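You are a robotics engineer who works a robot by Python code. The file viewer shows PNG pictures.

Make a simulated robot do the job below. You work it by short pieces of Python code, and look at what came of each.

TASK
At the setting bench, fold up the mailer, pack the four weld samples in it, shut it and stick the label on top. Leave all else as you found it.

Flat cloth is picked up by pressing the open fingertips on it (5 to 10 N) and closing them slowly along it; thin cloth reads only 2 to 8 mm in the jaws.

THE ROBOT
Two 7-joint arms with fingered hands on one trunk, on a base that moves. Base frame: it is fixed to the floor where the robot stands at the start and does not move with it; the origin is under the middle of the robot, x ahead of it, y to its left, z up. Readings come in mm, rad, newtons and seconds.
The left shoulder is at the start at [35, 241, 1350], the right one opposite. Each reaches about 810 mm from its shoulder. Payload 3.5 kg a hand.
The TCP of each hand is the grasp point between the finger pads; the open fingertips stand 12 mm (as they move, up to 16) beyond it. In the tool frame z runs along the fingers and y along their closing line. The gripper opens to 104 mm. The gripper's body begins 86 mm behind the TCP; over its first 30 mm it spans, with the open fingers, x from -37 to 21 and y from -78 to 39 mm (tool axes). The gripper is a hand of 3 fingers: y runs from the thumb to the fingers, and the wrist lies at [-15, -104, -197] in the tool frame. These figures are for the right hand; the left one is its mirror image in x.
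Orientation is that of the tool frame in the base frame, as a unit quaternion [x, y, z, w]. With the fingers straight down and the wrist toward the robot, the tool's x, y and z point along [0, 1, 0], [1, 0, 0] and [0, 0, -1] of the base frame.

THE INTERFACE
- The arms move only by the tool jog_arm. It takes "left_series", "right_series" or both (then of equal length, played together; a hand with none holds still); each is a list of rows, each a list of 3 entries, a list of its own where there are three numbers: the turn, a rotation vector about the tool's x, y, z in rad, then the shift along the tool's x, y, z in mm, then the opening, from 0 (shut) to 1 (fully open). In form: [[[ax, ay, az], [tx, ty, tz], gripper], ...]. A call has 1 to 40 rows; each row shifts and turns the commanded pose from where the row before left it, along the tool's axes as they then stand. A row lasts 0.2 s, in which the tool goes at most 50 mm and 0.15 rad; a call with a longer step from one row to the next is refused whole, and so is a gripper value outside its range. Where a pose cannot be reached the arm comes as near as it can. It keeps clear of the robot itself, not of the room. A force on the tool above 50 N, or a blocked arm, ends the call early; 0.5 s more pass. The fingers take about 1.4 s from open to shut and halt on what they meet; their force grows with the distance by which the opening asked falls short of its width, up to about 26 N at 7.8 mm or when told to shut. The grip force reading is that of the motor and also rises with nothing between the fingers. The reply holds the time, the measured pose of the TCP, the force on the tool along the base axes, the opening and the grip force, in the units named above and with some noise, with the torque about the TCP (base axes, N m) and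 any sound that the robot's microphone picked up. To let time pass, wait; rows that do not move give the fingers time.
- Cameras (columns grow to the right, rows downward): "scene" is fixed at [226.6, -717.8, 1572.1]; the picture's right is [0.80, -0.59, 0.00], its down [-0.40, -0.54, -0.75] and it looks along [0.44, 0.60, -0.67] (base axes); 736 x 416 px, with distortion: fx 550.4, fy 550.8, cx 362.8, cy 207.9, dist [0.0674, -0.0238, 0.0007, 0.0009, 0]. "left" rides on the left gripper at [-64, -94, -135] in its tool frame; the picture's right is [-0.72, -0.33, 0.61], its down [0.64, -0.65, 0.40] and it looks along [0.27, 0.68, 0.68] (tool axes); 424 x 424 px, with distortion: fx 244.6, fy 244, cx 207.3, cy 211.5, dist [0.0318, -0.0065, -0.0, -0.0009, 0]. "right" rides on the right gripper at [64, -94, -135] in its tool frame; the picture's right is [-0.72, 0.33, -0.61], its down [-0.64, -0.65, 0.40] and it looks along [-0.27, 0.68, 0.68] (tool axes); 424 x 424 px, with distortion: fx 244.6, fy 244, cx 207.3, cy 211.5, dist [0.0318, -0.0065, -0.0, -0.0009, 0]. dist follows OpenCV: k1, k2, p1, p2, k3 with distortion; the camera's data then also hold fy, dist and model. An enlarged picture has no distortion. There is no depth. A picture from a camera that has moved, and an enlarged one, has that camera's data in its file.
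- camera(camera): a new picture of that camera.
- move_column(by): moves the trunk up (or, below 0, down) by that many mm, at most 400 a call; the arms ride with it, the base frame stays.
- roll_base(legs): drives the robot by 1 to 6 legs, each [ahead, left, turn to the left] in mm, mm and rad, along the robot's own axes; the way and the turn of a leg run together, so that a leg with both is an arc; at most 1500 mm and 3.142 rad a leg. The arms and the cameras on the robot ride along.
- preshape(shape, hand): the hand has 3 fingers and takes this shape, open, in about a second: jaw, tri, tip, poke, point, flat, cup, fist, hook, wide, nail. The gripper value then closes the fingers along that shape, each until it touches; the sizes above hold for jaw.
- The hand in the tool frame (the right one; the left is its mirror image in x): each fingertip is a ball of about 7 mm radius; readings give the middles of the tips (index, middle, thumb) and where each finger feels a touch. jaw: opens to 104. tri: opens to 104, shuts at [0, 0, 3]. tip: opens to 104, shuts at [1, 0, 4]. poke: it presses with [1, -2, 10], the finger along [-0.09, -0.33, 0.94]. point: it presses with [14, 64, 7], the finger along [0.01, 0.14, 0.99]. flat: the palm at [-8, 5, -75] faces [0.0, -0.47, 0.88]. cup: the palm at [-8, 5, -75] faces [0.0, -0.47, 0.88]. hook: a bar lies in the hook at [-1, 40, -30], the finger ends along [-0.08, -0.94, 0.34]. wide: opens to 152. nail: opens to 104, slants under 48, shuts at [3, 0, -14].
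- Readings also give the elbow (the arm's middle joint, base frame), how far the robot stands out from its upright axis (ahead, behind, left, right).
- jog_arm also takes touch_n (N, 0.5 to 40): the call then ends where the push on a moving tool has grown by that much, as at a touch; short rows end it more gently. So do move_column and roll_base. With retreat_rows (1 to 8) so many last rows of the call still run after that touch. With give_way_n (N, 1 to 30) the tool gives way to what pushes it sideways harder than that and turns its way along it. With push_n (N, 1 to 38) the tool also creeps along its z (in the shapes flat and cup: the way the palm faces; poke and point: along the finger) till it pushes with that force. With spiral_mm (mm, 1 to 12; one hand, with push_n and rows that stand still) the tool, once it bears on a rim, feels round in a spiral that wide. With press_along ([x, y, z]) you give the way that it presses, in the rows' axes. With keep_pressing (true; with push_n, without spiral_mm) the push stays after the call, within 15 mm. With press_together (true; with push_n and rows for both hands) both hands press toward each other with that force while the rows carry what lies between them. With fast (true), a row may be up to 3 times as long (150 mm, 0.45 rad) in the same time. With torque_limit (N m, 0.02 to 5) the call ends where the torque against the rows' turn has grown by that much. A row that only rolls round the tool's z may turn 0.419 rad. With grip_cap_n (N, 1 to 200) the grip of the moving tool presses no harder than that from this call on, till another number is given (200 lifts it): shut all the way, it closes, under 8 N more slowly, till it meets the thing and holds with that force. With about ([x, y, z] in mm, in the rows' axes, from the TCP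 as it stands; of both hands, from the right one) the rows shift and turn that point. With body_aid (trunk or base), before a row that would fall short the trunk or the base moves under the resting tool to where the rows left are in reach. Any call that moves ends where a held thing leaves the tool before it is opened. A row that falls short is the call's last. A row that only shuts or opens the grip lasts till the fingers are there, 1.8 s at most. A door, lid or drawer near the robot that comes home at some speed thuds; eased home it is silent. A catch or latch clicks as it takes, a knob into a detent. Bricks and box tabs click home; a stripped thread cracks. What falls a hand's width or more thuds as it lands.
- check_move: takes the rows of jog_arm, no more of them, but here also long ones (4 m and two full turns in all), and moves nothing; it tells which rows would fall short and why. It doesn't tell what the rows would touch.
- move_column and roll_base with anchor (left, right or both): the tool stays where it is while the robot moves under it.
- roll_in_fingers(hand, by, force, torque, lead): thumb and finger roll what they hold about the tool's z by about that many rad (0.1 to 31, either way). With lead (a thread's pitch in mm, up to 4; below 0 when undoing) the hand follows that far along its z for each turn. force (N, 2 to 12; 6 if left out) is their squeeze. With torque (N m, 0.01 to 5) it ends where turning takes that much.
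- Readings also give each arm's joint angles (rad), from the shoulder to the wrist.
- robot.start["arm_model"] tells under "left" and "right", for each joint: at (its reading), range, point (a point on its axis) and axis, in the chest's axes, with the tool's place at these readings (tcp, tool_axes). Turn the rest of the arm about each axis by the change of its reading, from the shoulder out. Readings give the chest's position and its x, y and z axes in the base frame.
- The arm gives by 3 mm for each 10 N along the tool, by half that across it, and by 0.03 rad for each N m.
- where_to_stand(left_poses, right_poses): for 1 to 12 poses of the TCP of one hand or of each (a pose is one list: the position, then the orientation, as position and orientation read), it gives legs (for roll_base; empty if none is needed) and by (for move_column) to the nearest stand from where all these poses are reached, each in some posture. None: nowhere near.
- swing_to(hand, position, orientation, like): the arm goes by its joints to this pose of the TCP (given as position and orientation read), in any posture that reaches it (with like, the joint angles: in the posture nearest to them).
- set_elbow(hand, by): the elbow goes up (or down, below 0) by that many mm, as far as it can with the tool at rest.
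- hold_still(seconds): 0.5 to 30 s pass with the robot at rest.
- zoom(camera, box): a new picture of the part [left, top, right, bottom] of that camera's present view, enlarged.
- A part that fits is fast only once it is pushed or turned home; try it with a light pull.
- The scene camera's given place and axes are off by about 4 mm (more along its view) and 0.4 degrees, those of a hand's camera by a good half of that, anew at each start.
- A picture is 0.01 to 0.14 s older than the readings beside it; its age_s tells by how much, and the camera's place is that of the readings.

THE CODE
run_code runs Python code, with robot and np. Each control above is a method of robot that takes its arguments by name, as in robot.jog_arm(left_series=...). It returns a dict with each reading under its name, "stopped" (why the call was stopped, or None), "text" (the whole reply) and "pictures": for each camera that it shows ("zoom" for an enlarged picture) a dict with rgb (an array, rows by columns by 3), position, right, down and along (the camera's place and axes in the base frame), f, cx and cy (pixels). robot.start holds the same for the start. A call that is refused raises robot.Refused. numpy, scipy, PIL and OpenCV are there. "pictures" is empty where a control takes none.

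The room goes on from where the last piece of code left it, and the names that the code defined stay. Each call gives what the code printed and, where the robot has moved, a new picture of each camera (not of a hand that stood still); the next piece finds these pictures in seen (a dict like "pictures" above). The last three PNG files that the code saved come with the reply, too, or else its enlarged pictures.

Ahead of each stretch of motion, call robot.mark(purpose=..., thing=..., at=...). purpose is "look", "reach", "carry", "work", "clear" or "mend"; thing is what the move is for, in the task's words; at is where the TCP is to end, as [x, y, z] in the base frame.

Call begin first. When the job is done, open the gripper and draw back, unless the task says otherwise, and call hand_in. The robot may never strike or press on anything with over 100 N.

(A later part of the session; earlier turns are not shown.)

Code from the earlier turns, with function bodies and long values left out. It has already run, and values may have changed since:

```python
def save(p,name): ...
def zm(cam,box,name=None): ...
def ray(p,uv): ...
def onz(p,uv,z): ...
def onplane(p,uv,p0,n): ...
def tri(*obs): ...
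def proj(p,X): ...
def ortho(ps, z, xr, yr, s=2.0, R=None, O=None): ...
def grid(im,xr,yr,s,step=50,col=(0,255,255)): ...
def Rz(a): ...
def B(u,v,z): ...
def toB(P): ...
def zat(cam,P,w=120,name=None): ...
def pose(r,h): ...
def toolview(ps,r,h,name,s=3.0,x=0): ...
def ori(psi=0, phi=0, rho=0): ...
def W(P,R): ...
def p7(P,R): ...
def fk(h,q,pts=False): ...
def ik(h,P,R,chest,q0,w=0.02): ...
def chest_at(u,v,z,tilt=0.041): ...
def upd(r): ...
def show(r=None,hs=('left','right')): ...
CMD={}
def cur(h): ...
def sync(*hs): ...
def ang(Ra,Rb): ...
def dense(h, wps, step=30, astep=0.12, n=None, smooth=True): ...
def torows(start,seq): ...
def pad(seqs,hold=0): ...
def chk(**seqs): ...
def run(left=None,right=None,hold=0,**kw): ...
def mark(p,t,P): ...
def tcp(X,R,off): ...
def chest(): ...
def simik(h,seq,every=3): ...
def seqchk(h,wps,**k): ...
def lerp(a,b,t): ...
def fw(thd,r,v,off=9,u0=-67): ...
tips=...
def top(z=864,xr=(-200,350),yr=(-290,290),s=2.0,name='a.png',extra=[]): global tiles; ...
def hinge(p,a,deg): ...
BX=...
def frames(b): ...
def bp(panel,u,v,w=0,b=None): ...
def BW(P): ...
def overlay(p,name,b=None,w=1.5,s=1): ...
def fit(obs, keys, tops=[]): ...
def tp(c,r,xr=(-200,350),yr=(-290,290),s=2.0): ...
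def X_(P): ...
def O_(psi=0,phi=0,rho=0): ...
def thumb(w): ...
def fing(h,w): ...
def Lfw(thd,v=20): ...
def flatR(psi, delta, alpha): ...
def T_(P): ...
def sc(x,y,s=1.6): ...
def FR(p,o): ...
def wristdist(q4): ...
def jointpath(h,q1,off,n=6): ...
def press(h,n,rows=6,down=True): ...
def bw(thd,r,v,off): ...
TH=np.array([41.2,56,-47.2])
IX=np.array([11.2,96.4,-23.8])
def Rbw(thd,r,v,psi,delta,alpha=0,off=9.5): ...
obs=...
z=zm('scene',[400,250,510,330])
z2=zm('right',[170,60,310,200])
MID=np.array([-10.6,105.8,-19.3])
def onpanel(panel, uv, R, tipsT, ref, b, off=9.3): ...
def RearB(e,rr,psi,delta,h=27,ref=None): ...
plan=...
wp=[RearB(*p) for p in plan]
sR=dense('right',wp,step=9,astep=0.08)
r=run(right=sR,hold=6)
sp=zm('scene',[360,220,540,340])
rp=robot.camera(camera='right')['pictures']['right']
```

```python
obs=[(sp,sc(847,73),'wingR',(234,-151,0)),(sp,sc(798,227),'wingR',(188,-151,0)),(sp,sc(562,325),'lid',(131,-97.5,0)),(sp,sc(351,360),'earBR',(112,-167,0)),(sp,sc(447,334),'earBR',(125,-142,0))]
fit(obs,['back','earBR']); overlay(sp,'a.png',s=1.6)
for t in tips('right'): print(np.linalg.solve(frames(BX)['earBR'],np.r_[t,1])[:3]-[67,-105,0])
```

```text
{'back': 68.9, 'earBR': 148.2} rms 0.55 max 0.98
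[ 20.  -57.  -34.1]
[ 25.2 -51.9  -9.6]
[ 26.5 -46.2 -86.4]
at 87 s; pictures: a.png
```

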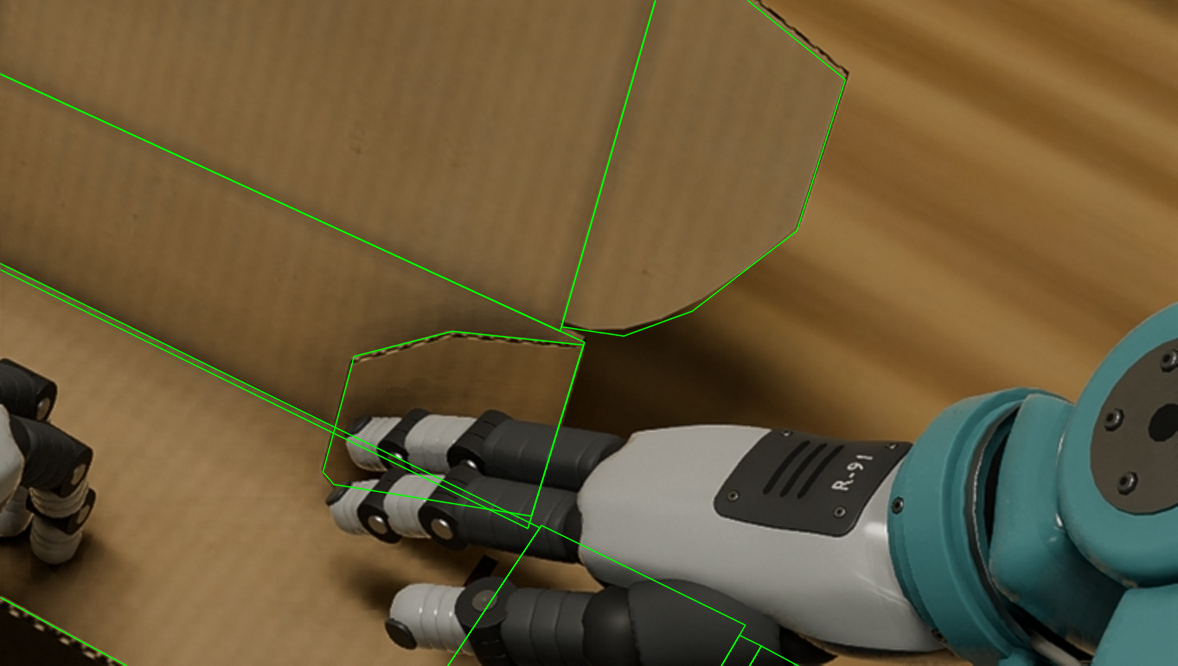

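```python
BX.update(back=76.3,earBR=88,front=84)
def RearF(e,rr,psi,delta,h=30,off=9.3):
    b=dict(BX); b['earFR']=e; R=flatR(psi+BX['yaw'],delta,0)
    return (onpanel('earFR',(-67-h,-105-rr),R,[IX,MID],MID,b,off),R,None)
def FM(p,psi,delta): R=flatR(psi+BX['yaw'],delta,0); return (tcp(X_(p),R,MID),R,None)
wp=[RearB(124,46,82,33),RearB(95,40,85,32),FM((18,-138,899),84,32),FM((-35,-180,900),80,31),FM((-80,-184,897),76,30),FM((-90,-166,894),75,30),RearF(0,48,76,30,off=15)]
planF=[(0,48,76,30),(20,48,80,31),(45,48,88,32),(70,48,97,33),(95,48,105,35),(120,48,110,37),(138,48,112,38),(151,48,112,38)]
wpF=[RearF(*p) for p in planF]
for p,w in zip(planF,wpF):
    b=dict(BX); b.update(earFR=p[0]); F=np.linalg.inv(frames(b)['earFR']); Fb=np.linalg.inv(frames(b)['floor'])
    f=lambda o,F=F:(F@np.r_[w[0]+w[1]@np.array(o),1])[:3]-[-67,-105,0]
    g=lambda o:(Fb@np.r_[w[0]+w[1]@np.array(o),1])[:3]
    print(p[0],'ix',f(IX),'mid',f(MID),'knuckle',f([-11,28,-68]),'| box mid',g(MID),'kn',g([-11,28,-68]),'th',g(TH))
seqchk('right',wp+wpF,step=20)
sR=dense('right',wp,step=22,astep=0.1)
r=chk(right=sR)
if 'fall short' not in r['text']:
    mark('reach','mailer ear',wp[-1][0])
    r=run(right=sR,hold=1); show(); print(tips('right'))
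    sp=zm('scene',[340,230,560,416]); overlay(sp,'a.png',s=1.6)
    rp=robot.camera(camera='right')['pictures']['right']; overlay(rp,'b.png',s=2)
```

```text
0 ix [-35.6 -52.4 -32.4] mid [-30.  -48.   -9.3] knuckle [ -69.3 -129.4  -25.2] | box mid [ -79.4 -153.    28.9] kn [ -99.3 -234.4   66.3] th [-142.5 -192.1   49.6]
20 ix [-35.7 -45.8 -32.7] mid [-30.  -48.   -9.3] knuckle [ -70.1 -121.6  -46.6] | box mid [ -62.5 -153.3   30.6] kn [ -76.5 -235.2   69.5] th [-122.7 -196.3   52.3]
45 ix [-35.8 -39.1 -31. ] mid [-30.  -48.   -9.3] knuckle [ -70.3 -107.5  -66.3] | box mid [ -42.9 -145.5   32.7] kn [ -45.4 -227.9   73. ] th [ -96.5 -196.1   55.2]
70 ix [-35.8 -33.5 -27.7] mid [-30.  -48.   -9.3] knuckle [-70.4 -89.5 -80.5] | box mid [ -28.4 -130.2   34.2] kn [ -18.1 -211.2   76. ] th [ -73.5 -188.1   57.7]
95 ix [-35.9 -28.7 -22.6] mid [-30.  -48.   -9.3] knuckle [-72.1 -66.9 -88.6] | box mid [ -21.8 -110.1   34.9] kn [  -0.6 -187.5   79.5] th [ -58.6 -172.9   60.2]
120 ix [-36.1 -25.4 -15.1] mid [-30.  -48.   -9.3] knuckle [-74.2 -38.9 -89.2] | box mid [-24.2 -89.1  34.7] kn [   3.1 -162.8   82. ] th [ -55.6 -154.    61.7]
138 ix [-36.2 -24.7  -9.3] mid [-30. -48. -10.] knuckle [-75.3 -17.6 -83.8] | box mid [-30.8 -76.   34. ] kn [  -1.3 -148.    82.7] th [ -60.2 -141.6   61.9]
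151 ix [-36.2 -25.4  -9.3] mid [-30.  -48.  -15.2] knuckle [-75.3  -1.7 -80.2] | box mid [-33.8 -70.4  33.7] kn [  -4.2 -142.4   82.4] th [ -63.1 -136.    61.6]
21 every row is in reach
check 11 rows: every row is in reach
right fingertips at the last pose, as now bent (base frame): [[499.0, -465.0, 893.0], [521.0, -451.0, 890.0], [476.0, -511.0, 909.0]]
t 89.9 stopped: None
left P [-115.5   57.8  864. ] z [ 0.29  0.02 -0.96] y [0.96 0.06 0.29] F [-3.8  3.4 29.7] T [ 0.39 -1.06  0.13] w 57.6 g 0.1
   elbow [-159.7  286.1 1146.1] q [ 1.37  0.01 -2.17  1.95  0.3  -1.77  2.27]
right P [-163.6 -202.3  854.7] z [ 0.03  0.14 -0.99] y [0.17 0.98 0.14] F [ 0.6  0.  -0.1] T [ 0.02  0.01 -0.02] w 95.7 g 0.0
   elbow [-442.  -402.4 1045. ] q [-0.1   0.84 -0.04  1.95  1.53 -1.25 -1.2 ]
   > left_still pressing with: 30
   > left_touch: [-, [9.7, 35.8, 12.4], -]
   > right joints allow a turn about the tool's z of: [1.92, -2.793]
[[-160.1 -110.3  892.2]
 [-136.4 -104.2  889.9]
 [-195.3 -147.3  909.1]]
at 90 s; pictures: scene, right, a.png, b.png
```

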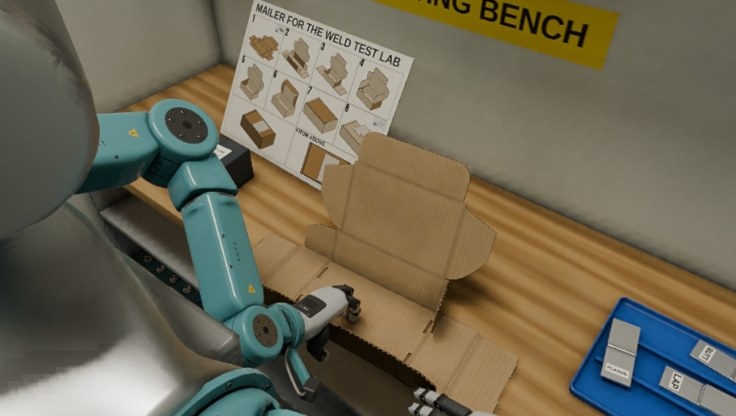

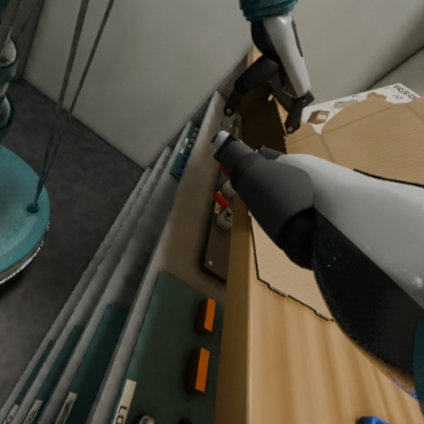

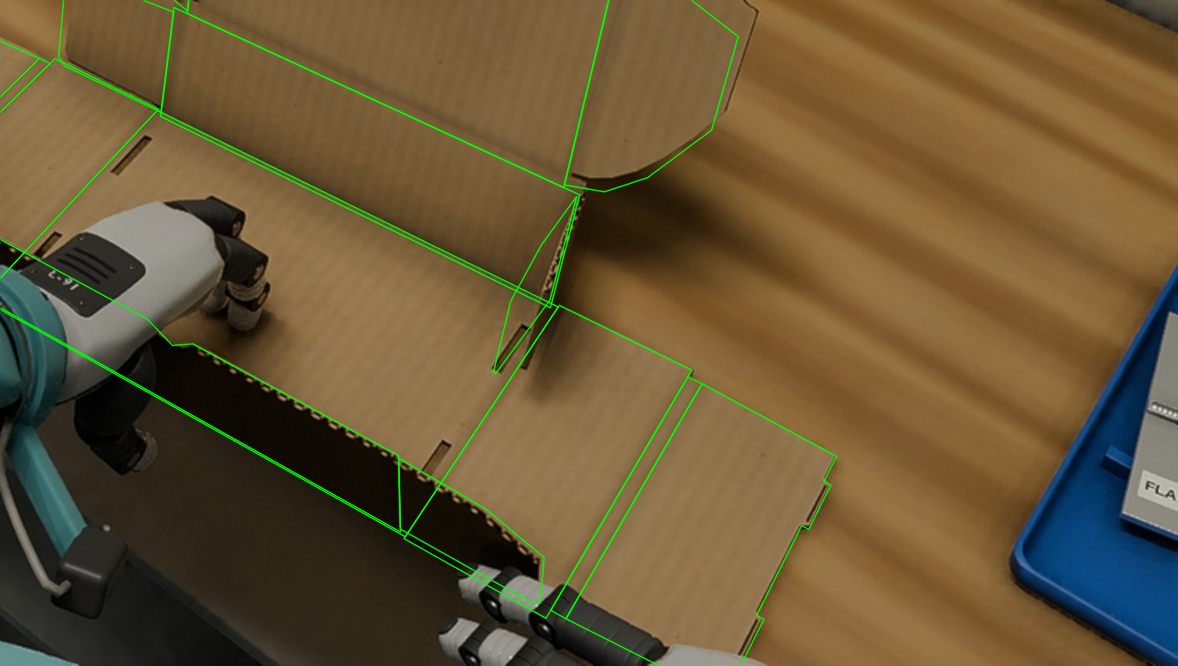

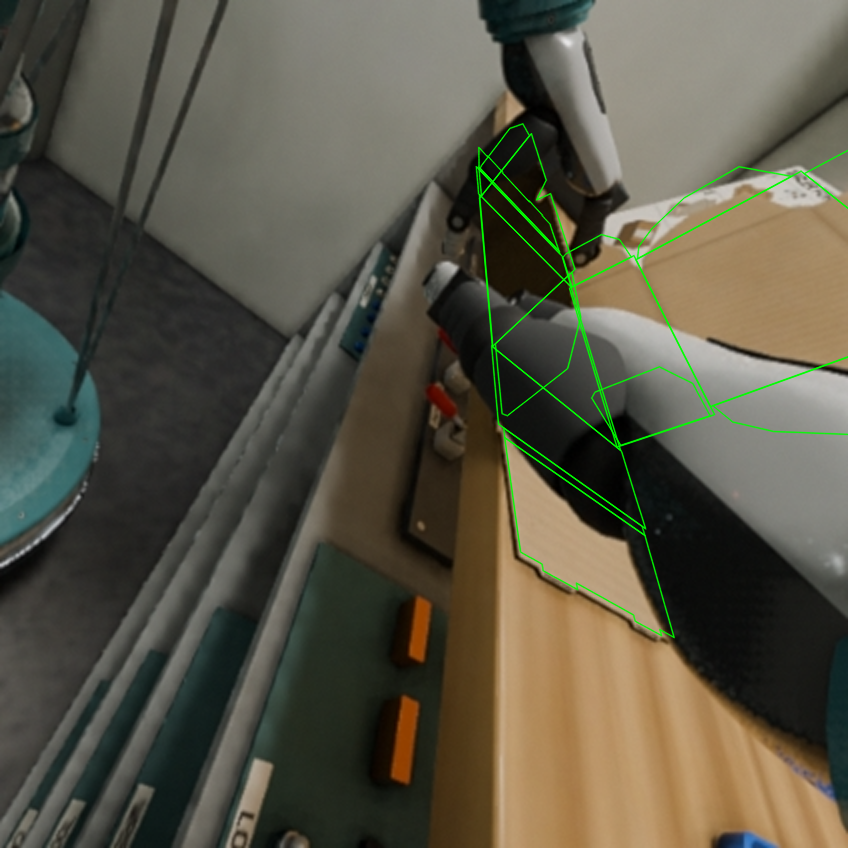

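```python
BX.update(back=69,earBR=77)
fit([(sp,sc(757,12),'wingR',(234,-151,0)),(sp,sc(727,110),'wingR',(188,-151,0)),(sp,sc(526,368),'earBR',(73,-167,0)),(sp,sc(572,175),'lid',(131,-97.5,0))],['back','earBR'])
planF=[(0,48,76,30,30),(20,48,80,31,30),(45,48,88,32,30),(70,48,97,33,30),(95,48,105,35,29),(120,48,108,37,24),(140,50,108,38,19),(152,52,106,38,16),(161,52,104,38,14)]
wpF=[RearF(*p) for p in planF]
for p,w in zip(planF,wpF):
    b=dict(BX); b.update(earFR=p[0]); F=np.linalg.inv(frames(b)['earFR']); Fb=np.linalg.inv(frames(b)['floor'])
    f=lambda o,F=F:(F@np.r_[w[0]+w[1]@np.array(o),1])[:3]-[-67,-105,0]
    g=lambda o:(Fb@np.r_[w[0]+w[1]@np.array(o),1])[:3]
    print(p[0],'ix',f(IX),'mid',f(MID),'| box mid',g(MID),'ix',g(IX),'kn',g([-11,28,-68]),'th',g(TH))
```

```text
{'back': 68.4, 'earBR': 77.8} rms 0.35 max 0.57
0 ix [-35.6 -52.4 -32.4] mid [-30.  -48.   -9.3] | box mid [ -79.4 -153.    28.9] ix [-102.9 -157.4   32. ] kn [ -99.3 -234.4   66.3] th [-142.5 -192.1   49.6]
20 ix [-35.7 -45.8 -32.7] mid [-30.  -48.   -9.3] | box mid [ -62.5 -153.3   30.6] ix [ -85.7 -159.2   34. ] kn [ -76.5 -235.2   69.5] th [-122.7 -196.3   52.3]
45 ix [-35.8 -39.1 -31. ] mid [-30.  -48.   -9.3] | box mid [ -42.9 -145.5   32.7] ix [ -65.1 -154.6   36.2] kn [ -45.4 -227.9   73. ] th [ -96.5 -196.1   55.2]
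70 ix [-35.8 -33.5 -27.7] mid [-30.  -48.   -9.3] | box mid [ -28.4 -130.2   34.2] ix [ -48.9 -142.5   37.9] kn [ -18.1 -211.2   76. ] th [ -73.5 -188.1   57.7]
95 ix [-34.9 -28.7 -22.6] mid [-29.  -48.   -9.3] | box mid [ -21.7 -110.1   33.9] ix [ -40.2 -125.    37.9] kn [  -0.5 -187.5   78.5] th [ -58.5 -172.9   59.2]
120 ix [-30.2 -25.2 -14.3] mid [-24.  -48.   -9.3] | box mid [-23.5 -89.1  28.7] ix [ -41.3 -104.8   33. ] kn [   1.1 -163.7   76. ] th [ -57.3 -152.9   55.7]
140 ix [-25.3 -26.9  -9.3] mid [-19.  -50.  -12.4] | box mid [-27.5 -74.7  23.3] ix [-45.4 -90.4  27.8] kn [  -3.1 -148.6   72. ] th [ -61.4 -138.1   51.2]
152 ix [-22.4 -30.4  -9.3] mid [-16.  -52.  -17.9] | box mid [-28.6 -67.5  20.1] ix [-47.  -82.6  24.6] kn [  -6.8 -142.2   68.8] th [ -64.7 -129.7   48. ]
161 ix [-20.4 -32.4  -9.3] mid [-14.  -52.  -21.9] | box mid [-31.  -63.   17.9] ix [-49.9 -77.4  22.4] kn [ -11.8 -138.4   66.6] th [ -69.2 -123.8   45.8]
at 90 s; pictures: none, as the robot has not moved
```

```python
def RearF(e,rr,psi,delta,h=30,al=0,off=9.3):
    b=dict(BX); b['earFR']=e; R=flatR(psi+BX['yaw'],delta,al)
    return (onpanel('earFR',(-67-h,-105-rr),R,[IX,MID],MID,b,off),R,None)
planF=[(0,48,76,30,30,0),(20,48,80,31,29,4),(45,48,87,32,28,14),(70,48,94,33,26,28),(95,48,100,34,24,42),(120,49,104,35,20,55),(140,51,106,35,16,60),(152,52,106,35,14,62),(160,52,106,35,12,62)]
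wpF=[RearF(*p) for p in planF]
for p,w in zip(planF,wpF):
    b=dict(BX); b.update(earFR=p[0]); F=np.linalg.inv(frames(b)['earFR']); Fb=np.linalg.inv(frames(b)['floor'])
    f=lambda o,F=F:(F@np.r_[w[0]+w[1]@np.array(o),1])[:3]-[-67,-105,0]
    g=lambda o:(Fb@np.r_[w[0]+w[1]@np.array(o),1])[:3]
    print(p[0],'ix',f(IX),'mid',f(MID),'| box mid',g(MID),'ix',g(IX),'kn',g([-11,28,-68]),'th',g(TH))
sR=dense('right',wpF,step=9,astep=0.09)
r=chk(right=sR); simik('right',sR,5)
```

```text
0 ix [-35.6 -52.4 -32.4] mid [-30.  -48.   -9.3] | box mid [ -79.4 -153.    28.9] ix [-102.9 -157.4   32. ] kn [ -99.3 -234.4   66.3] th [-142.5 -192.1   49.6]
20 ix [-36.  -45.1 -32.2] mid [-29.  -48.   -9.3] | box mid [ -62.4 -153.3   29.6] ix [ -85.5 -158.4   34.3] kn [ -77.1 -235.1   68.5] th [-122.7 -194.4   54.4]
45 ix [-38.3 -37.2 -28.3] mid [-28.  -48.   -9.3] | box mid [ -42.7 -145.5   30.7] ix [ -64.8 -151.3   38.7] kn [ -49.1 -227.7   71.2] th [ -97.5 -188.3   64.1]
70 ix [-40.5 -32.4 -20.7] mid [-26.  -48.   -9.3] | box mid [ -28.  -130.2   30.2] ix [ -48.  -135.6   42.7] kn [ -26.7 -211.5   72.8] th [ -75.2 -171.7   74.9]
95 ix [-42.1 -32.2 -12.1] mid [-24.  -48.   -9.3] | box mid [ -21.1 -110.1   29. ] ix [ -38.4 -114.3   45.3] kn [ -13.6 -189.7   74. ] th [ -59.6 -148.1   83.8]
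120 ix [-40.8 -37.3  -9.3] mid [-20.  -49.  -13.4] | box mid [-20.2 -92.1  25. ] ix [-34.5 -94.4  44.4] kn [  -9.1 -169.7   72.8] th [ -50.3 -124.8   88. ]
140 ix [-37.6 -42.8  -9.3] mid [-16.  -51.  -16.4] | box mid [-23.5 -76.5  20.7] ix [-36.5 -78.2  41. ] kn [ -10.3 -153.4   69. ] th [ -49.7 -107.6   86.2]
152 ix [-35.9 -46.1  -9.3] mid [-14.  -52.  -17.7] | box mid [-28.7 -67.4  18.1] ix [-41.1 -68.6  38.8] kn [ -15.6 -144.2   66.7] th [-53.6 -97.4  84.6]
160 ix [-33.9 -47.3  -9.3] mid [-12.  -52.  -18.4] | box mid [-33.4 -62.4  15.6] ix [-45.7 -63.7  36.3] kn [ -20.3 -139.2   64.2] th [-58.3 -92.5  82.1]
check 17 rows: every row is in reach
right fingertips at the last pose, as now bent (base frame): [[526.0, -355.0, 899.0], [537.0, -349.0, 878.0], [525.0, -387.0, 942.0]]
0 [-156.9 -205.3  856.9] [-0.04  0.84 -0.07  1.9   1.54 -1.29 -1.19] elb [-433.3 -401.1 1045.7] wr [-161.  -336.6 1037.9] 0.0 0.0
5 [-119.6 -191.9  869.3] [ 0.4   0.74 -0.32  1.6   1.54 -1.59 -1.03] elb [-340.5 -371.9 1039.3] wr [ -66.2 -316.6 1047.3] 0.0 0.0
10 [-116.7 -153.8  890.5] [ 0.64  0.59 -0.48  1.38  1.53 -1.81 -0.69] elb [-279.2 -330.2 1042.3] wr [  -6.7 -266.7 1049.2] 0.0 0.0
15 [-133.2 -114.6  897.4] [ 0.67  0.5  -0.54  1.35  1.53 -1.86 -0.43] elb [-267.4 -306.4 1035.6] wr [   0.3 -224.6 1039.3] 0.0 0.0
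16 [-139.3 -108.9  894.8] [ 0.65  0.5  -0.54  1.38  1.53 -1.84 -0.41] elb [-271.7 -306.1 1032. ] wr [  -5.6 -219.1 1036.4] 0.0 0.0
at 90 s; pictures: scene
```

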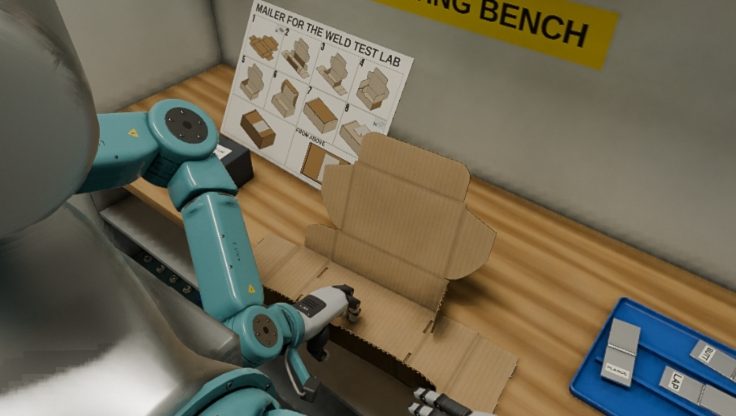

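```python
mark('work','mailer ear',wpF[-1][0])
r=run(right=sR,hold=3); r=upd(robot.hold_still(seconds=3)); show(); print(tips('right'))
BX.update(earFR=158)
sp=zm('scene',[340,270,540,416]); overlay(sp,'a.png',s=1.6)
rp=robot.camera(camera='right')['pictures']['right']; overlay(rp,'b.png',s=2)
```

```text
t 97.2 stopped: None
left P [-115.2   57.8  864.1] z [ 0.29  0.02 -0.96] y [0.95 0.06 0.29] F [-3.7  3.  29.6] T [ 0.36 -1.1   0.14] w 57.4 g 0.1
   elbow [-159.7  286.1 1146.1] q [ 1.37  0.01 -2.17  1.95  0.3  -1.77  2.27]
right P [-138.6 -106.8  892.6] z [-0.74  0.04 -0.67] y [ 0.24  0.95 -0.21] F [-0.5 -1.1  0.3] T [ 0.02  0.   -0.05] w 0.1 g 0.1
   elbow [-267.  -319.  1040.7] q [ 0.68  0.55 -0.62  1.39  1.59 -1.78 -0.41]
   > left_mean force: [-4.55, 0.64, 30.06]
   > left_still pressing with: 30
   > left_touch: [-, [9.7, 35.6, 12.3], -]
   > right_mean force: [0.52, -0.06, 0.27]
   > right_touch: [[14.2, 97.6, -19.8], -, -]
[[-104.5  -12.5  895.9]
 [ -92.2  -11.1  876. ]
 [-115.1  -42.7  940.9]]
at 97 s; pictures: scene, right, a.png, b.png
```

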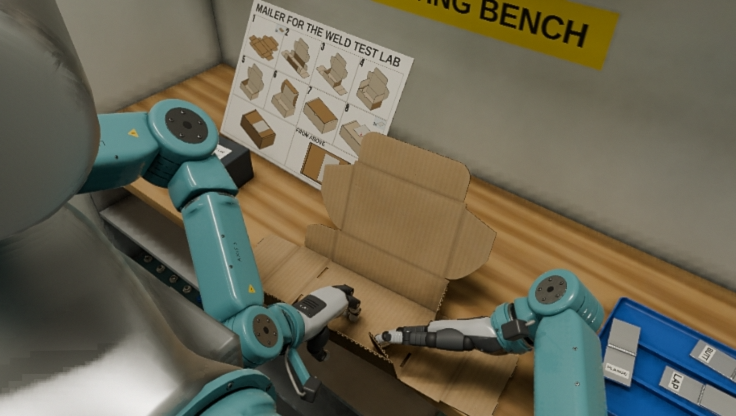

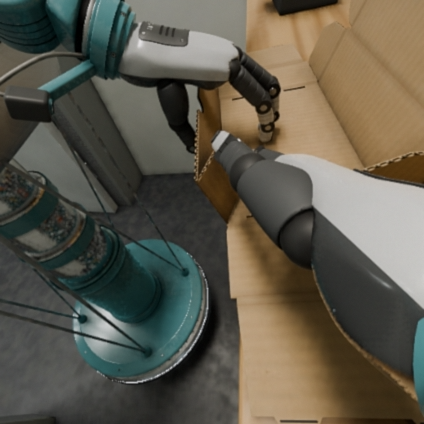

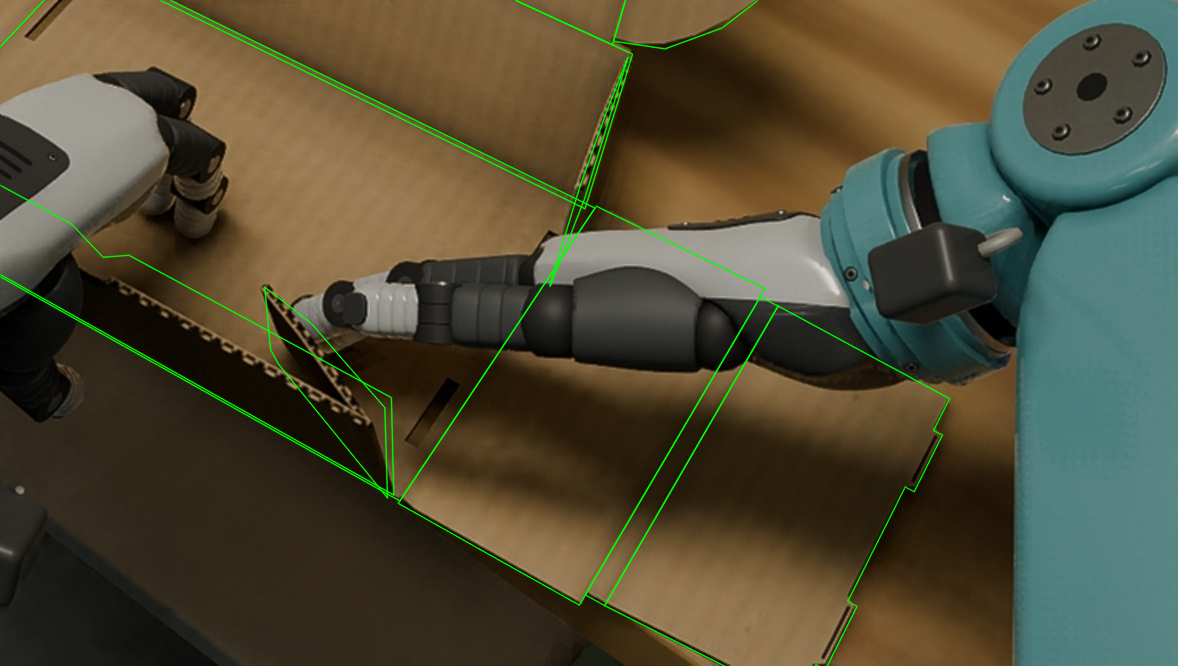

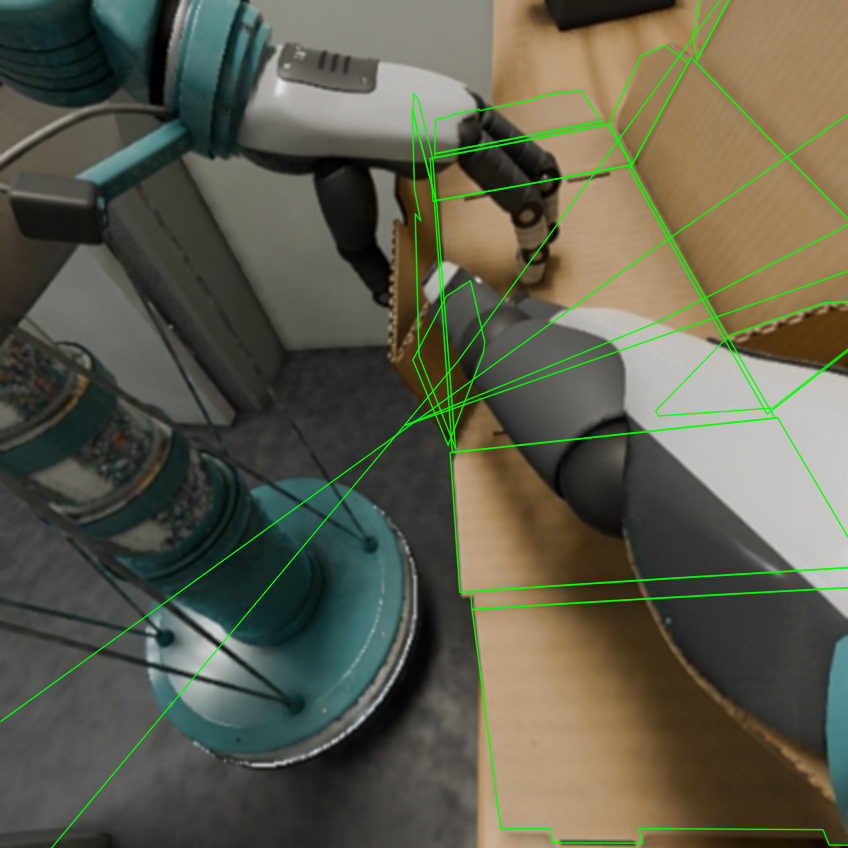

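```python
BX.update(front=74,earFR=152)
fit([(sp,sc(265,287),'earFR',(-112,-167,0)),(sp,sc(367,422),'front',(-129.5,-105,0)),(sp,sc(112,281),'front',(-129.5,-11,0))],['front','earFR'])
def FM(p,psi,delta,al=0): R=flatR(psi+BX['yaw'],delta,al); return (tcp(X_(p),R,MID),R,None)
wp=[RearF(135,51,105,35,17,56),RearF(100,48,100,35,23,42),FM((-14,-140,893),92,38,22),FM((0,-185,884),82,44,4),FM((4,-200,873),78,46,0)]
sR=dense('right',wp,step=18,astep=0.12)
r=chk(right=sR)
if 'fall short' not in r['text']:
    mark('reach','mailer side flap',wp[-1][0])
    run(right=sR)
    press('left',2.5,8); show(); print(tips('right'),tips('left'))
    BX.update(earFR=85)
    sp=zm('scene',[300,230,560,416]); overlay(sp,'a.png',s=1.6)
```

```text
{'front': 76.1, 'earFR': 154.7} rms 0.75 max 1.67
check 10 rows: every row is in reach
right fingertips at the last pose, as now bent (base frame): [[600.0, -476.0, 879.0], [621.0, -465.0, 873.0], [577.0, -518.0, 907.0]]
t 101.7 stopped: None
left P [-116.3   59.3  865.6] z [ 0.25  0.01 -0.97] y [0.97 0.05 0.25] F [-0.8 -0.3  2.8] T [ 0.04 -0.07  0.  ] w 57.1 g 0.1
   elbow [-160.9  295.1 1151.9] q [ 1.39  0.04 -2.14  1.97  0.33 -1.74  2.25]
right P [ -70.1 -251.1  866.5] z [-0.01 -0.14 -0.99] y [ 0.13  0.98 -0.14] F [0.2 1.2 0.3] T [-0.01  0.02 -0.01] w 96.3 g 0.1
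   elbow [-335.4 -399.1 1070.4] q [ 0.46  0.88 -0.41  1.65  1.39 -1.42 -1.11]
   > left_mean force: [-0.87, 0.25, 6.63]
   > left_still pressing with: 2.5
   > left_touch: [-, [10.0, 35.3, 12.2], -]
   > right_mean force: [-0.07, -0.1, 0.06]
   > left joints allow a turn about the tool's z of: [6.283, -1.047]
[[ -68.9 -152.1  877.1]
 [ -45.5 -146.5  871.9]
 [-101.9 -184.3  905.5]] [[ -80.5   55.3  869.9]
 [ -81.    71.5  870.5]
 [-151.3   57.7  854.4]]
at 102 s; pictures: scene, right, a.png
```

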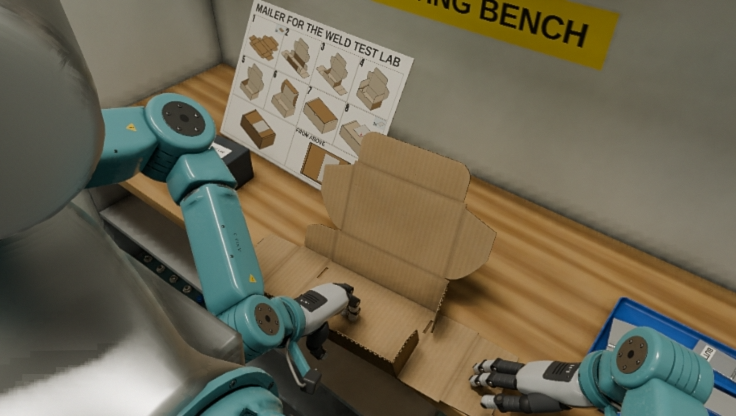

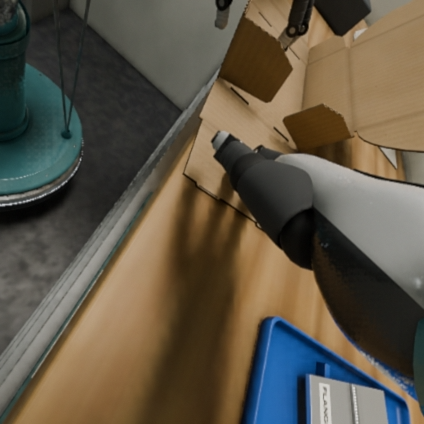

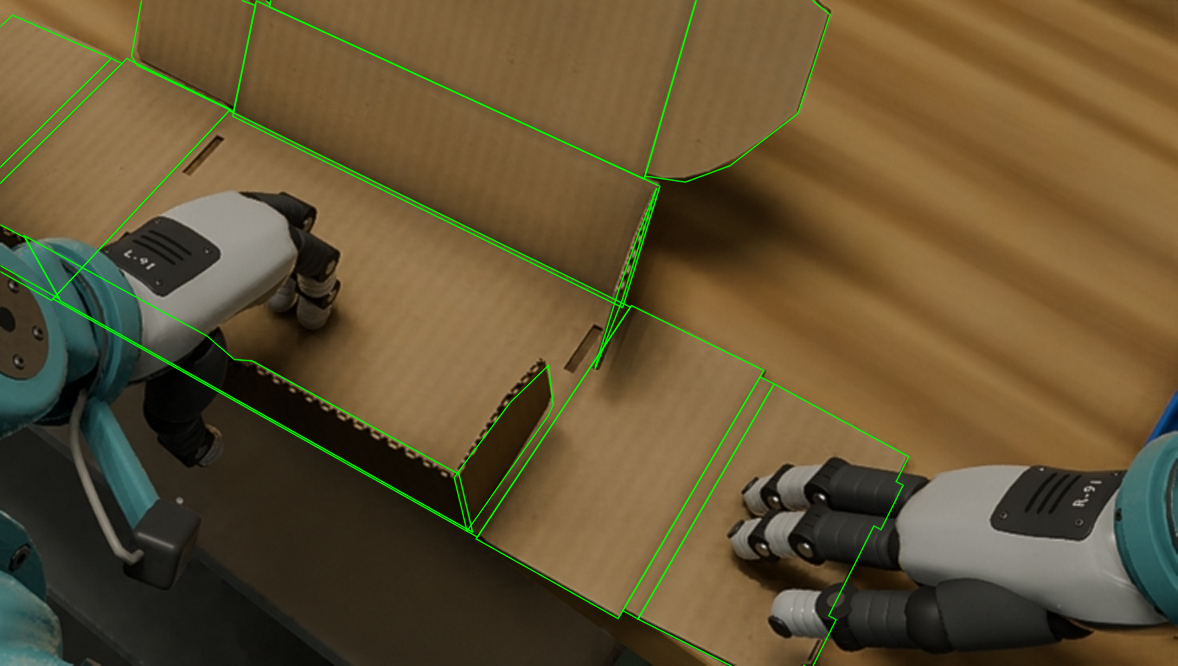

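```python
R=CMD['right'][1]; P=CMD['right'][0]
mark('work','mailer side flap',P+[-25,-3,-2])
seq=[(P+[0,0,-2],R,1.0)]*3+[(P+[-25*t,-3*t,-2],R,1.0) for t in (0.15,0.35,0.55,0.75,0.9,1.0)]
r=run(right=seq,push_n=6,press_along=[float(x) for x in R.T@np.array([0,0,-1.])]); show(); print(tips('right'),tips('left'))
BX.update(u=-65.6,v=50.5,yaw=-2,earFR=86)
sp=zm('scene',[230,200,560,416]); overlay(sp,'a.png',s=1.6)
```

```text
t 104.0 stopped: None
left P [-117.9   58.3  865.7] z [ 0.24  0.01 -0.97] y [0.97 0.05 0.24] F [-1.1 -0.2  1.3] T [ 0.02 -0.08 -0.04] w 57.8 g 0.0
   elbow [-160.9  295.1 1151.9] q [ 1.39  0.04 -2.14  1.97  0.33 -1.74  2.25]
right P [ -92.  -250.3  858.7] z [-0.   -0.12 -0.99] y [ 0.14  0.98 -0.12] F [2.1 2.4 5.8] T [ 0.64 -0.17 -0.21] w 96.3 g 0.0
   elbow [-359.6 -412.4 1070.7] q [ 0.34  0.93 -0.37  1.73  1.41 -1.35 -1.11]
   > left_still pressing with: 2.5
   > left_touch: [-, [9.9, 35.8, 11.4], -]
   > right_touch: [-, [-9.7, 108.0, -17.4], -]
   > right joints allow a turn about the tool's z of: [3.142, -2.618]
[[ -90.3 -151.5  871.2]
 [ -67.3 -142.5  868.1]
 [-123.7 -184.   898.6]] [[ -82.1   54.2  869.9]
 [ -82.3   72.1  870.6]
 [-152.9   56.8  854.6]]
at 104 s; pictures: scene, right, a.png
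```

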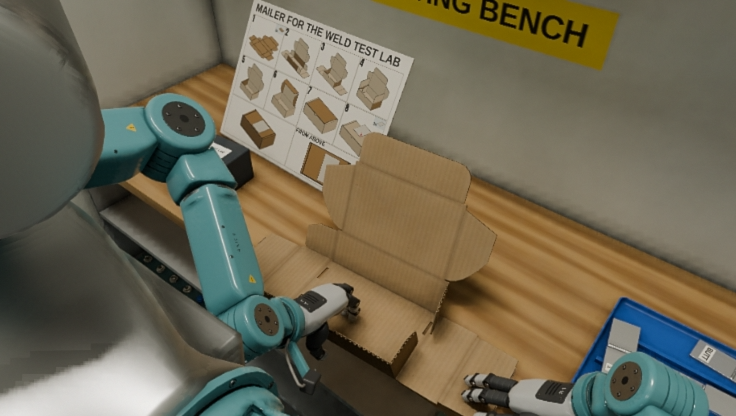

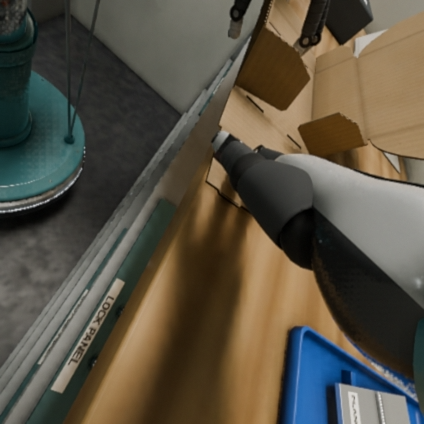

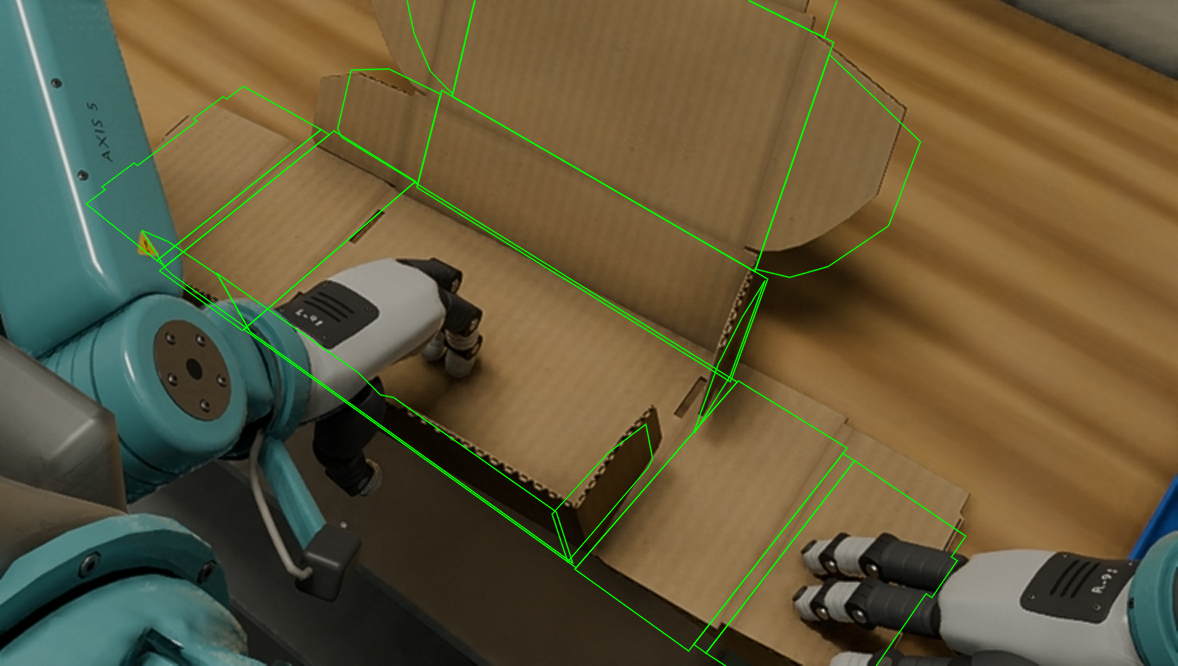

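```python
BX.update(u=-65.6,v=52.4,yaw=4.5)
sync('right')
def FI(p,psi,delta,al=0): R=flatR(psi+BX['yaw'],delta,al); return (tcp(X_(p),R,IX),R,None)
wp=[FI((-30,-198,893),80,42),FI((50,-170,896),82,32),FI((100,-135,893),84,27),FI((101,-100,892),85,26)]
sR=dense('right',wp,step=28,astep=0.12)
r=chk(right=sR); simik('right',sR,3)
if 'fall short' not in r['text']:
    mark('reach','mailer back wall',wp[-1][0])
    run(right=sR,hold=1); show(); print(tips('right'),CMD['right'][0])
    sp=zm('scene',[300,200,600,416]); overlay(sp,'a.png',s=1.6)
```

```text
check 8 rows: every row is in reach
right fingertips at the last pose, as now bent (base frame): [[671.0, -342.0, 885.0], [689.0, -324.0, 885.0], [656.0, -391.0, 900.0]]
0 [ -75.  -244.6  875.9] [ 0.43  0.89 -0.38  1.66  1.48 -1.42 -1.17] elb [-340.3 -404.3 1070.9] wr [ -68.4 -337.8 1079.1] 0.0 0.0
3 [  -1.5 -209.8  863.2] [ 0.69  0.66 -0.45  1.22  1.5  -1.47 -1.4 ] elb [-273.3 -349.6 1058.4] wr [   6.  -333.1 1049.6] 0.0 0.0
6 [  53.5 -157.   850.4] [ 0.93  0.42 -0.5   0.73  1.49 -1.47 -1.63] elb [-208.6 -283.8 1077.4] wr [  65.7 -298.3 1023.4] 0.0 0.0
7 [  53.4 -128.8  848.7] [ 0.92  0.38 -0.51  0.76  1.48 -1.45 -1.6 ] elb [-207.7 -272.5 1072.2] wr [  67.3 -272.2 1019.8] 0.0 0.0
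t 106.8 stopped: None
left P [-116.6   59.1  865.6] z [ 0.25  0.01 -0.97] y [0.97 0.05 0.25] F [-0.9  0.8  2.8] T [ 0.05 -0.1  -0.01] w 57.8 g 0.0
   elbow [-160.9  295.1 1151.9] q [ 1.38  0.04 -2.14  1.97  0.33 -1.74  2.25]
right P [  51.3 -134.5  841.7] z [-0.01  0.19 -0.98] y [0.01 0.98 0.19] F [ 0.4 -0.1  0.2] T [-0.   -0.01  0.  ] w 96.3 g 0.2
   elbow [-204.5 -268.9 1074.2] q [ 0.93  0.37 -0.51  0.7   1.46 -1.46 -1.63]
   > left_still pressing with: 2.5
   > left_touch: [-, [9.7, 36.3, 12.5], -]
   > right joints allow a turn about the tool's z of: [3.665, -0.175]
[[ 40.8 -44.7 883.5]
 [ 63.6 -33.7 880. ]
 [ 12.4 -88.  899.2]] [  53.4 -128.8  848.7]
at 107 s; pictures: scene, right, a.png
```

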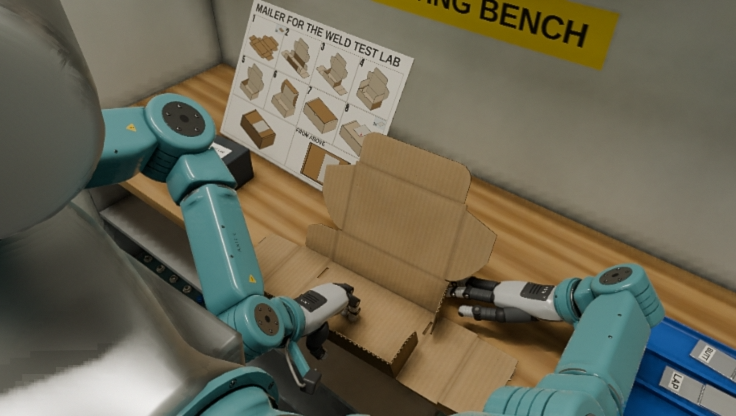

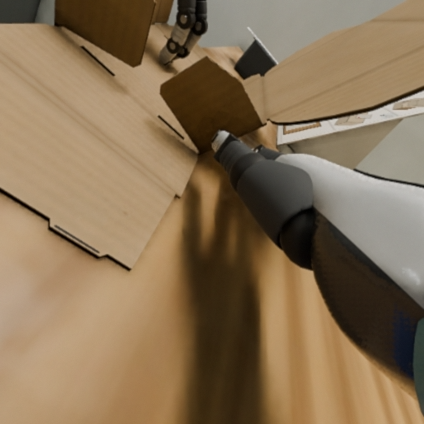

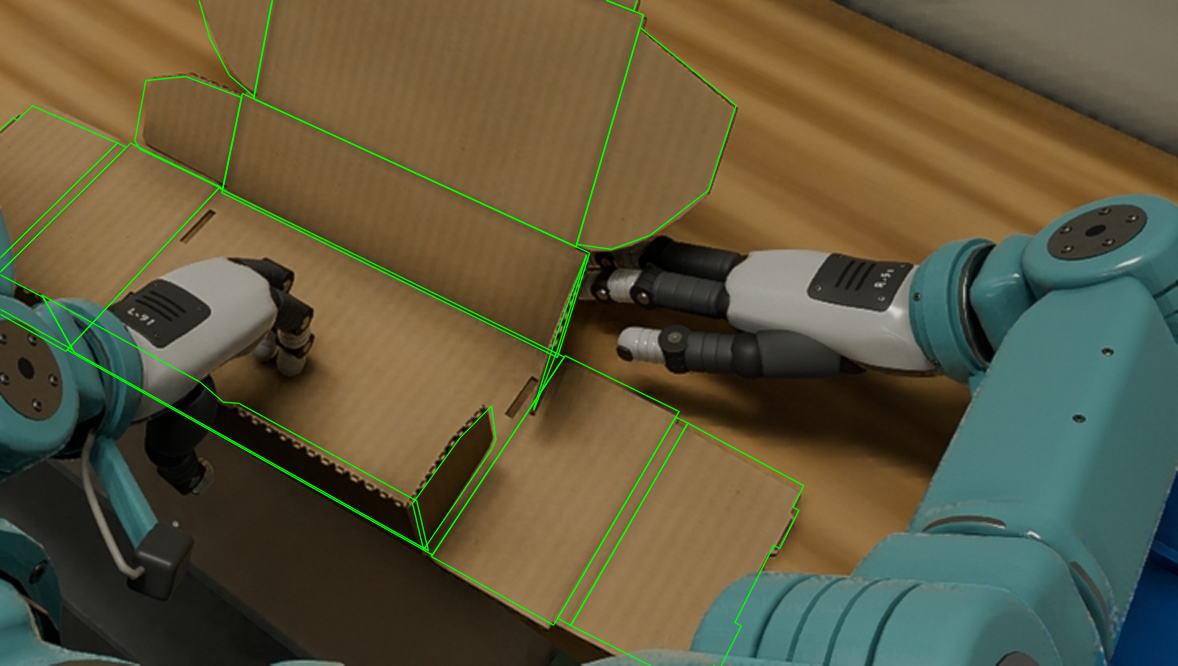

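```python
sync('right')
wp=[FI((90,-95,892),86,26),FI((77,-94,893),86,26),FI((64,-95,893),84,26)]
sR=dense('right',wp,step=8)
mark('work','mailer back wall',wp[-1][0])
run(right=sR,hold=3); show(); print(tips('right'),tips('left'))
BX.update(u=-68,v=50.5,yaw=-1.5,back=86)
sp=zm('scene',[230,200,560,416]); overlay(sp,'a.png',s=1.6)
```

```text
t 109.1 stopped: None
left P [-117.    58.9  865.5] z [ 0.24  0.01 -0.97] y [0.97 0.05 0.24] F [-0.6  0.2  2.5] T [ 0.01 -0.12  0.  ] w 57.7 g 0.1
   elbow [-160.9  295.1 1151.9] q [ 1.38  0.04 -2.14  1.98  0.33 -1.74  2.25]
right P [  11.5 -124.3  849. ] z [ 0.01  0.21 -0.98] y [0.02 0.98 0.21] F [ 1.5  0.4 -0.2] T [-0.01  0.03 -0.05] w 96.3 g 0.0
   elbow [-252.7 -300.4 1041.9] q [ 0.72  0.48 -0.46  1.13  1.48 -1.42 -1.43]
   > left_mean force: [-0.42, -0.23, 1.84]
   > left_still pressing with: 2.5
   > left_touch: [-, [9.6, 35.6, 12.7], -]
   > right_mean force: [0.95, 0.15, -0.16]
   > right_touch: [[18.6, 82.4, -40.1], -, -]
   > right joints allow a turn about the tool's z of: [4.363, -0.873]
[[  2.5 -35.9 893.4]
 [ 24.8 -24.5 889.3]
 [-27.6 -78.3 906.8]] [[ -81.2   54.8  869.7]
 [ -81.9   71.2  870.6]
 [-152.    57.3  854.4]]
at 109 s; pictures: scene, right, a.png
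```

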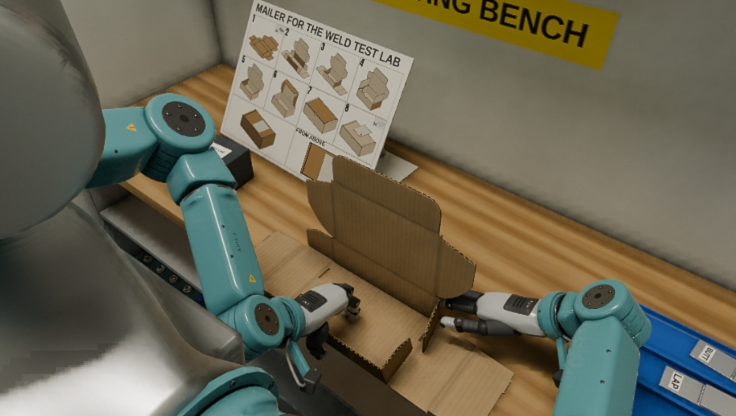

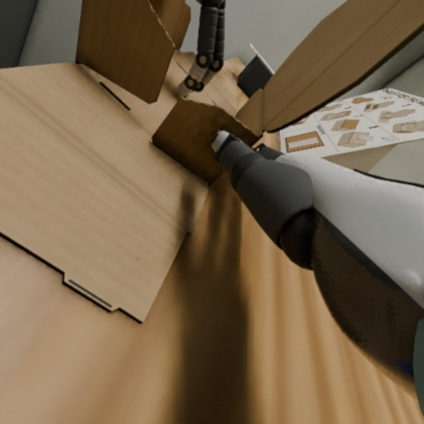

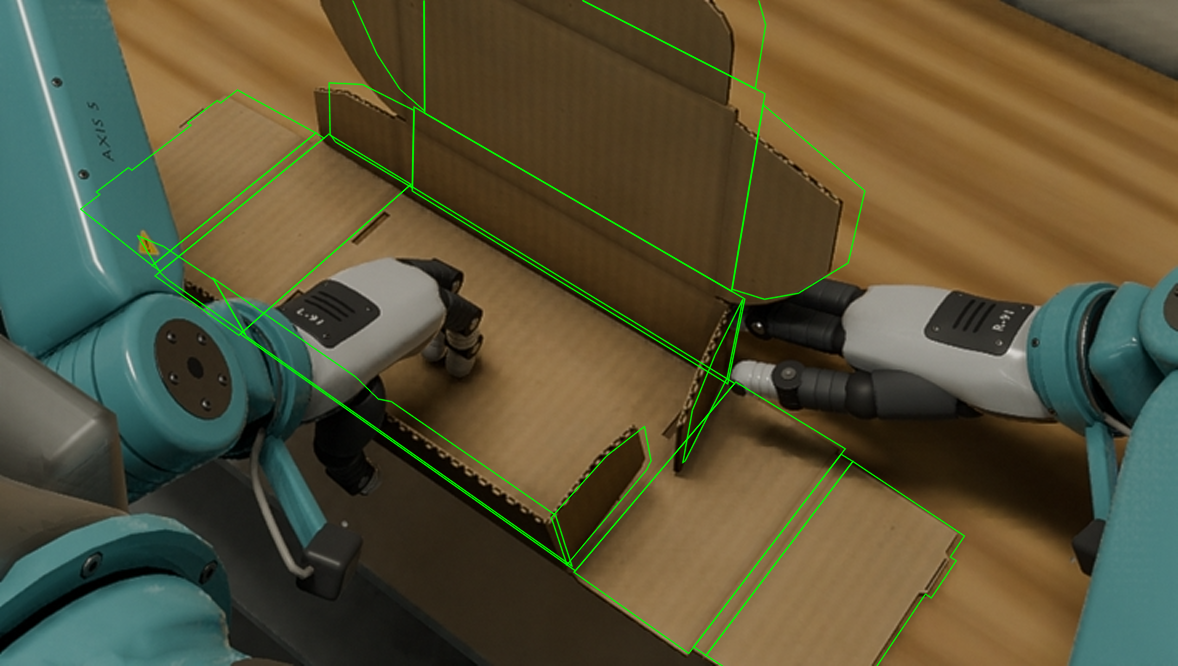

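```python
obs=[(sp,sc(962,537),'inR',(61,-238.5,1.5)),(sp,sc(688,653),'sideR',(-68,-171,1.5)),(sp,sc(233,93),'inL',(61,238.5,1.5)),(sp,sc(371,228),'floor',(35,101.5,1.5)),(sp,sc(840,203),'wingR',(234,-151,0)),(sp,sc(316,91),'earBL',(112,167,0)),(sp,sc(547,521),'front',(-129.5,-105,0)),(sp,sc(636,427),'earFR',(-112,-167,0)),(sp,sc(677,472),'earBR',(73,-167,0))]
fit(obs,['u','v','yaw','back','front','earFR','earBR'])
sync('left'); P,R=CMD['left']; Xf=P+R@fing('left',58)
R2=ori(1,2)
sL=dense('left',[(tcp(Xf,R2,fing('left',54)),R2,54)],step=5,astep=0.04)
mark('work','mailer front wall',sL[-1][0])
r=run(left=sL,hold=4,push_n=25,keep_pressing=True,press_along=[float(x) for x in R2.T@np.array([0,0,-1.])]); show(); print(tips('left'))
r=upd(robot.hold_still(seconds=8)); show()
BX['front']=88
sp=zm('scene',[280,260,480,416]); overlay(sp,'a.png',s=1.6)
rp=robot.camera(camera='right')['pictures']['right']; overlay(rp,'b.png',s=2)
```

```text
{'u': -71.0, 'v': 51.7, 'yaw': -0.9, 'back': 90.9, 'front': 75.3, 'earFR': 88.6, 'earBR': 78.8} rms 0.94 max 2.18
t 111.2 stopped: None
left P [-111.6   59.8  872.5] z [ 0.07 -0.   -1.  ] y [1.   0.02 0.07] F [-4.   4.5 24.3] T [ 0.06 -0.85  0.21] w 52.9 g 0.0
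   elbow [-156.1  320.8 1166. ] q [ 1.43  0.12 -2.04  1.97  0.5  -1.56  2.1 ]
right P [  10.3 -123.5  851.1] z [ 0.01  0.21 -0.98] y [0.02 0.98 0.21] F [ 1.8 -0.1  0.5] T [ 0.05  0.06 -0.11] w 0.0 g 0.0
   elbow [-253.8 -300.6 1040.1] q [ 0.72  0.47 -0.46  1.13  1.48 -1.42 -1.43]
   > left_mean force: [-5.98, 2.6, 26.69]
   > left_still pressing with: 25
   > left_touch: [[-10.3, 36.6, 11.7], [9.8, 31.4, 10.8], [-0.2, -28.1, 2.2]]
   > right_mean force: [1.89, -0.07, 0.0]
   > right_touch: [[18.5, 82.9, -38.1], -, -]
   > left joints allow a turn about the tool's z of: [6.283, -1.396]
[[ -78.3   54.7  870.6]
 [ -79.8   71.1  872.2]
 [-146.7   59.5  866.8]]
t 119.2 stopped: None
left P [-113.1   58.8  871.7] z [ 0.07  0.   -1.  ] y [1.   0.02 0.07] F [-6.3  2.  24.9] T [ 0.26 -0.78  0.17] w 54.6 g 0.0
   elbow [-154.2  321.5 1163.9] q [ 1.43  0.12 -2.04  1.97  0.5  -1.56  2.1 ]
right P [  12.2 -123.7  852. ] z [ 0.01  0.21 -0.98] y [0.02 0.98 0.21] F [1.4 0.6 0.7] T [ 0.04  0.1  -0.1 ] w 0.0 g 0.1
   elbow [-256.  -303.4 1040. ] q [ 0.72  0.47 -0.46  1.13  1.48 -1.42 -1.42]
   > left_mean force: [-7.74, 1.31, 25.77]
   > left_still pressing with: 25
   > left_touch: [[-11.6, 38.4, 12.3], [8.8, 33.9, 12.3], -]
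   > right_mean force: [1.68, 0.39, -0.03]
   > right_touch: [[18.5, 80.5, -34.8], -, -]
at 119 s; pictures: scene, right, left, a.png, b.png
```

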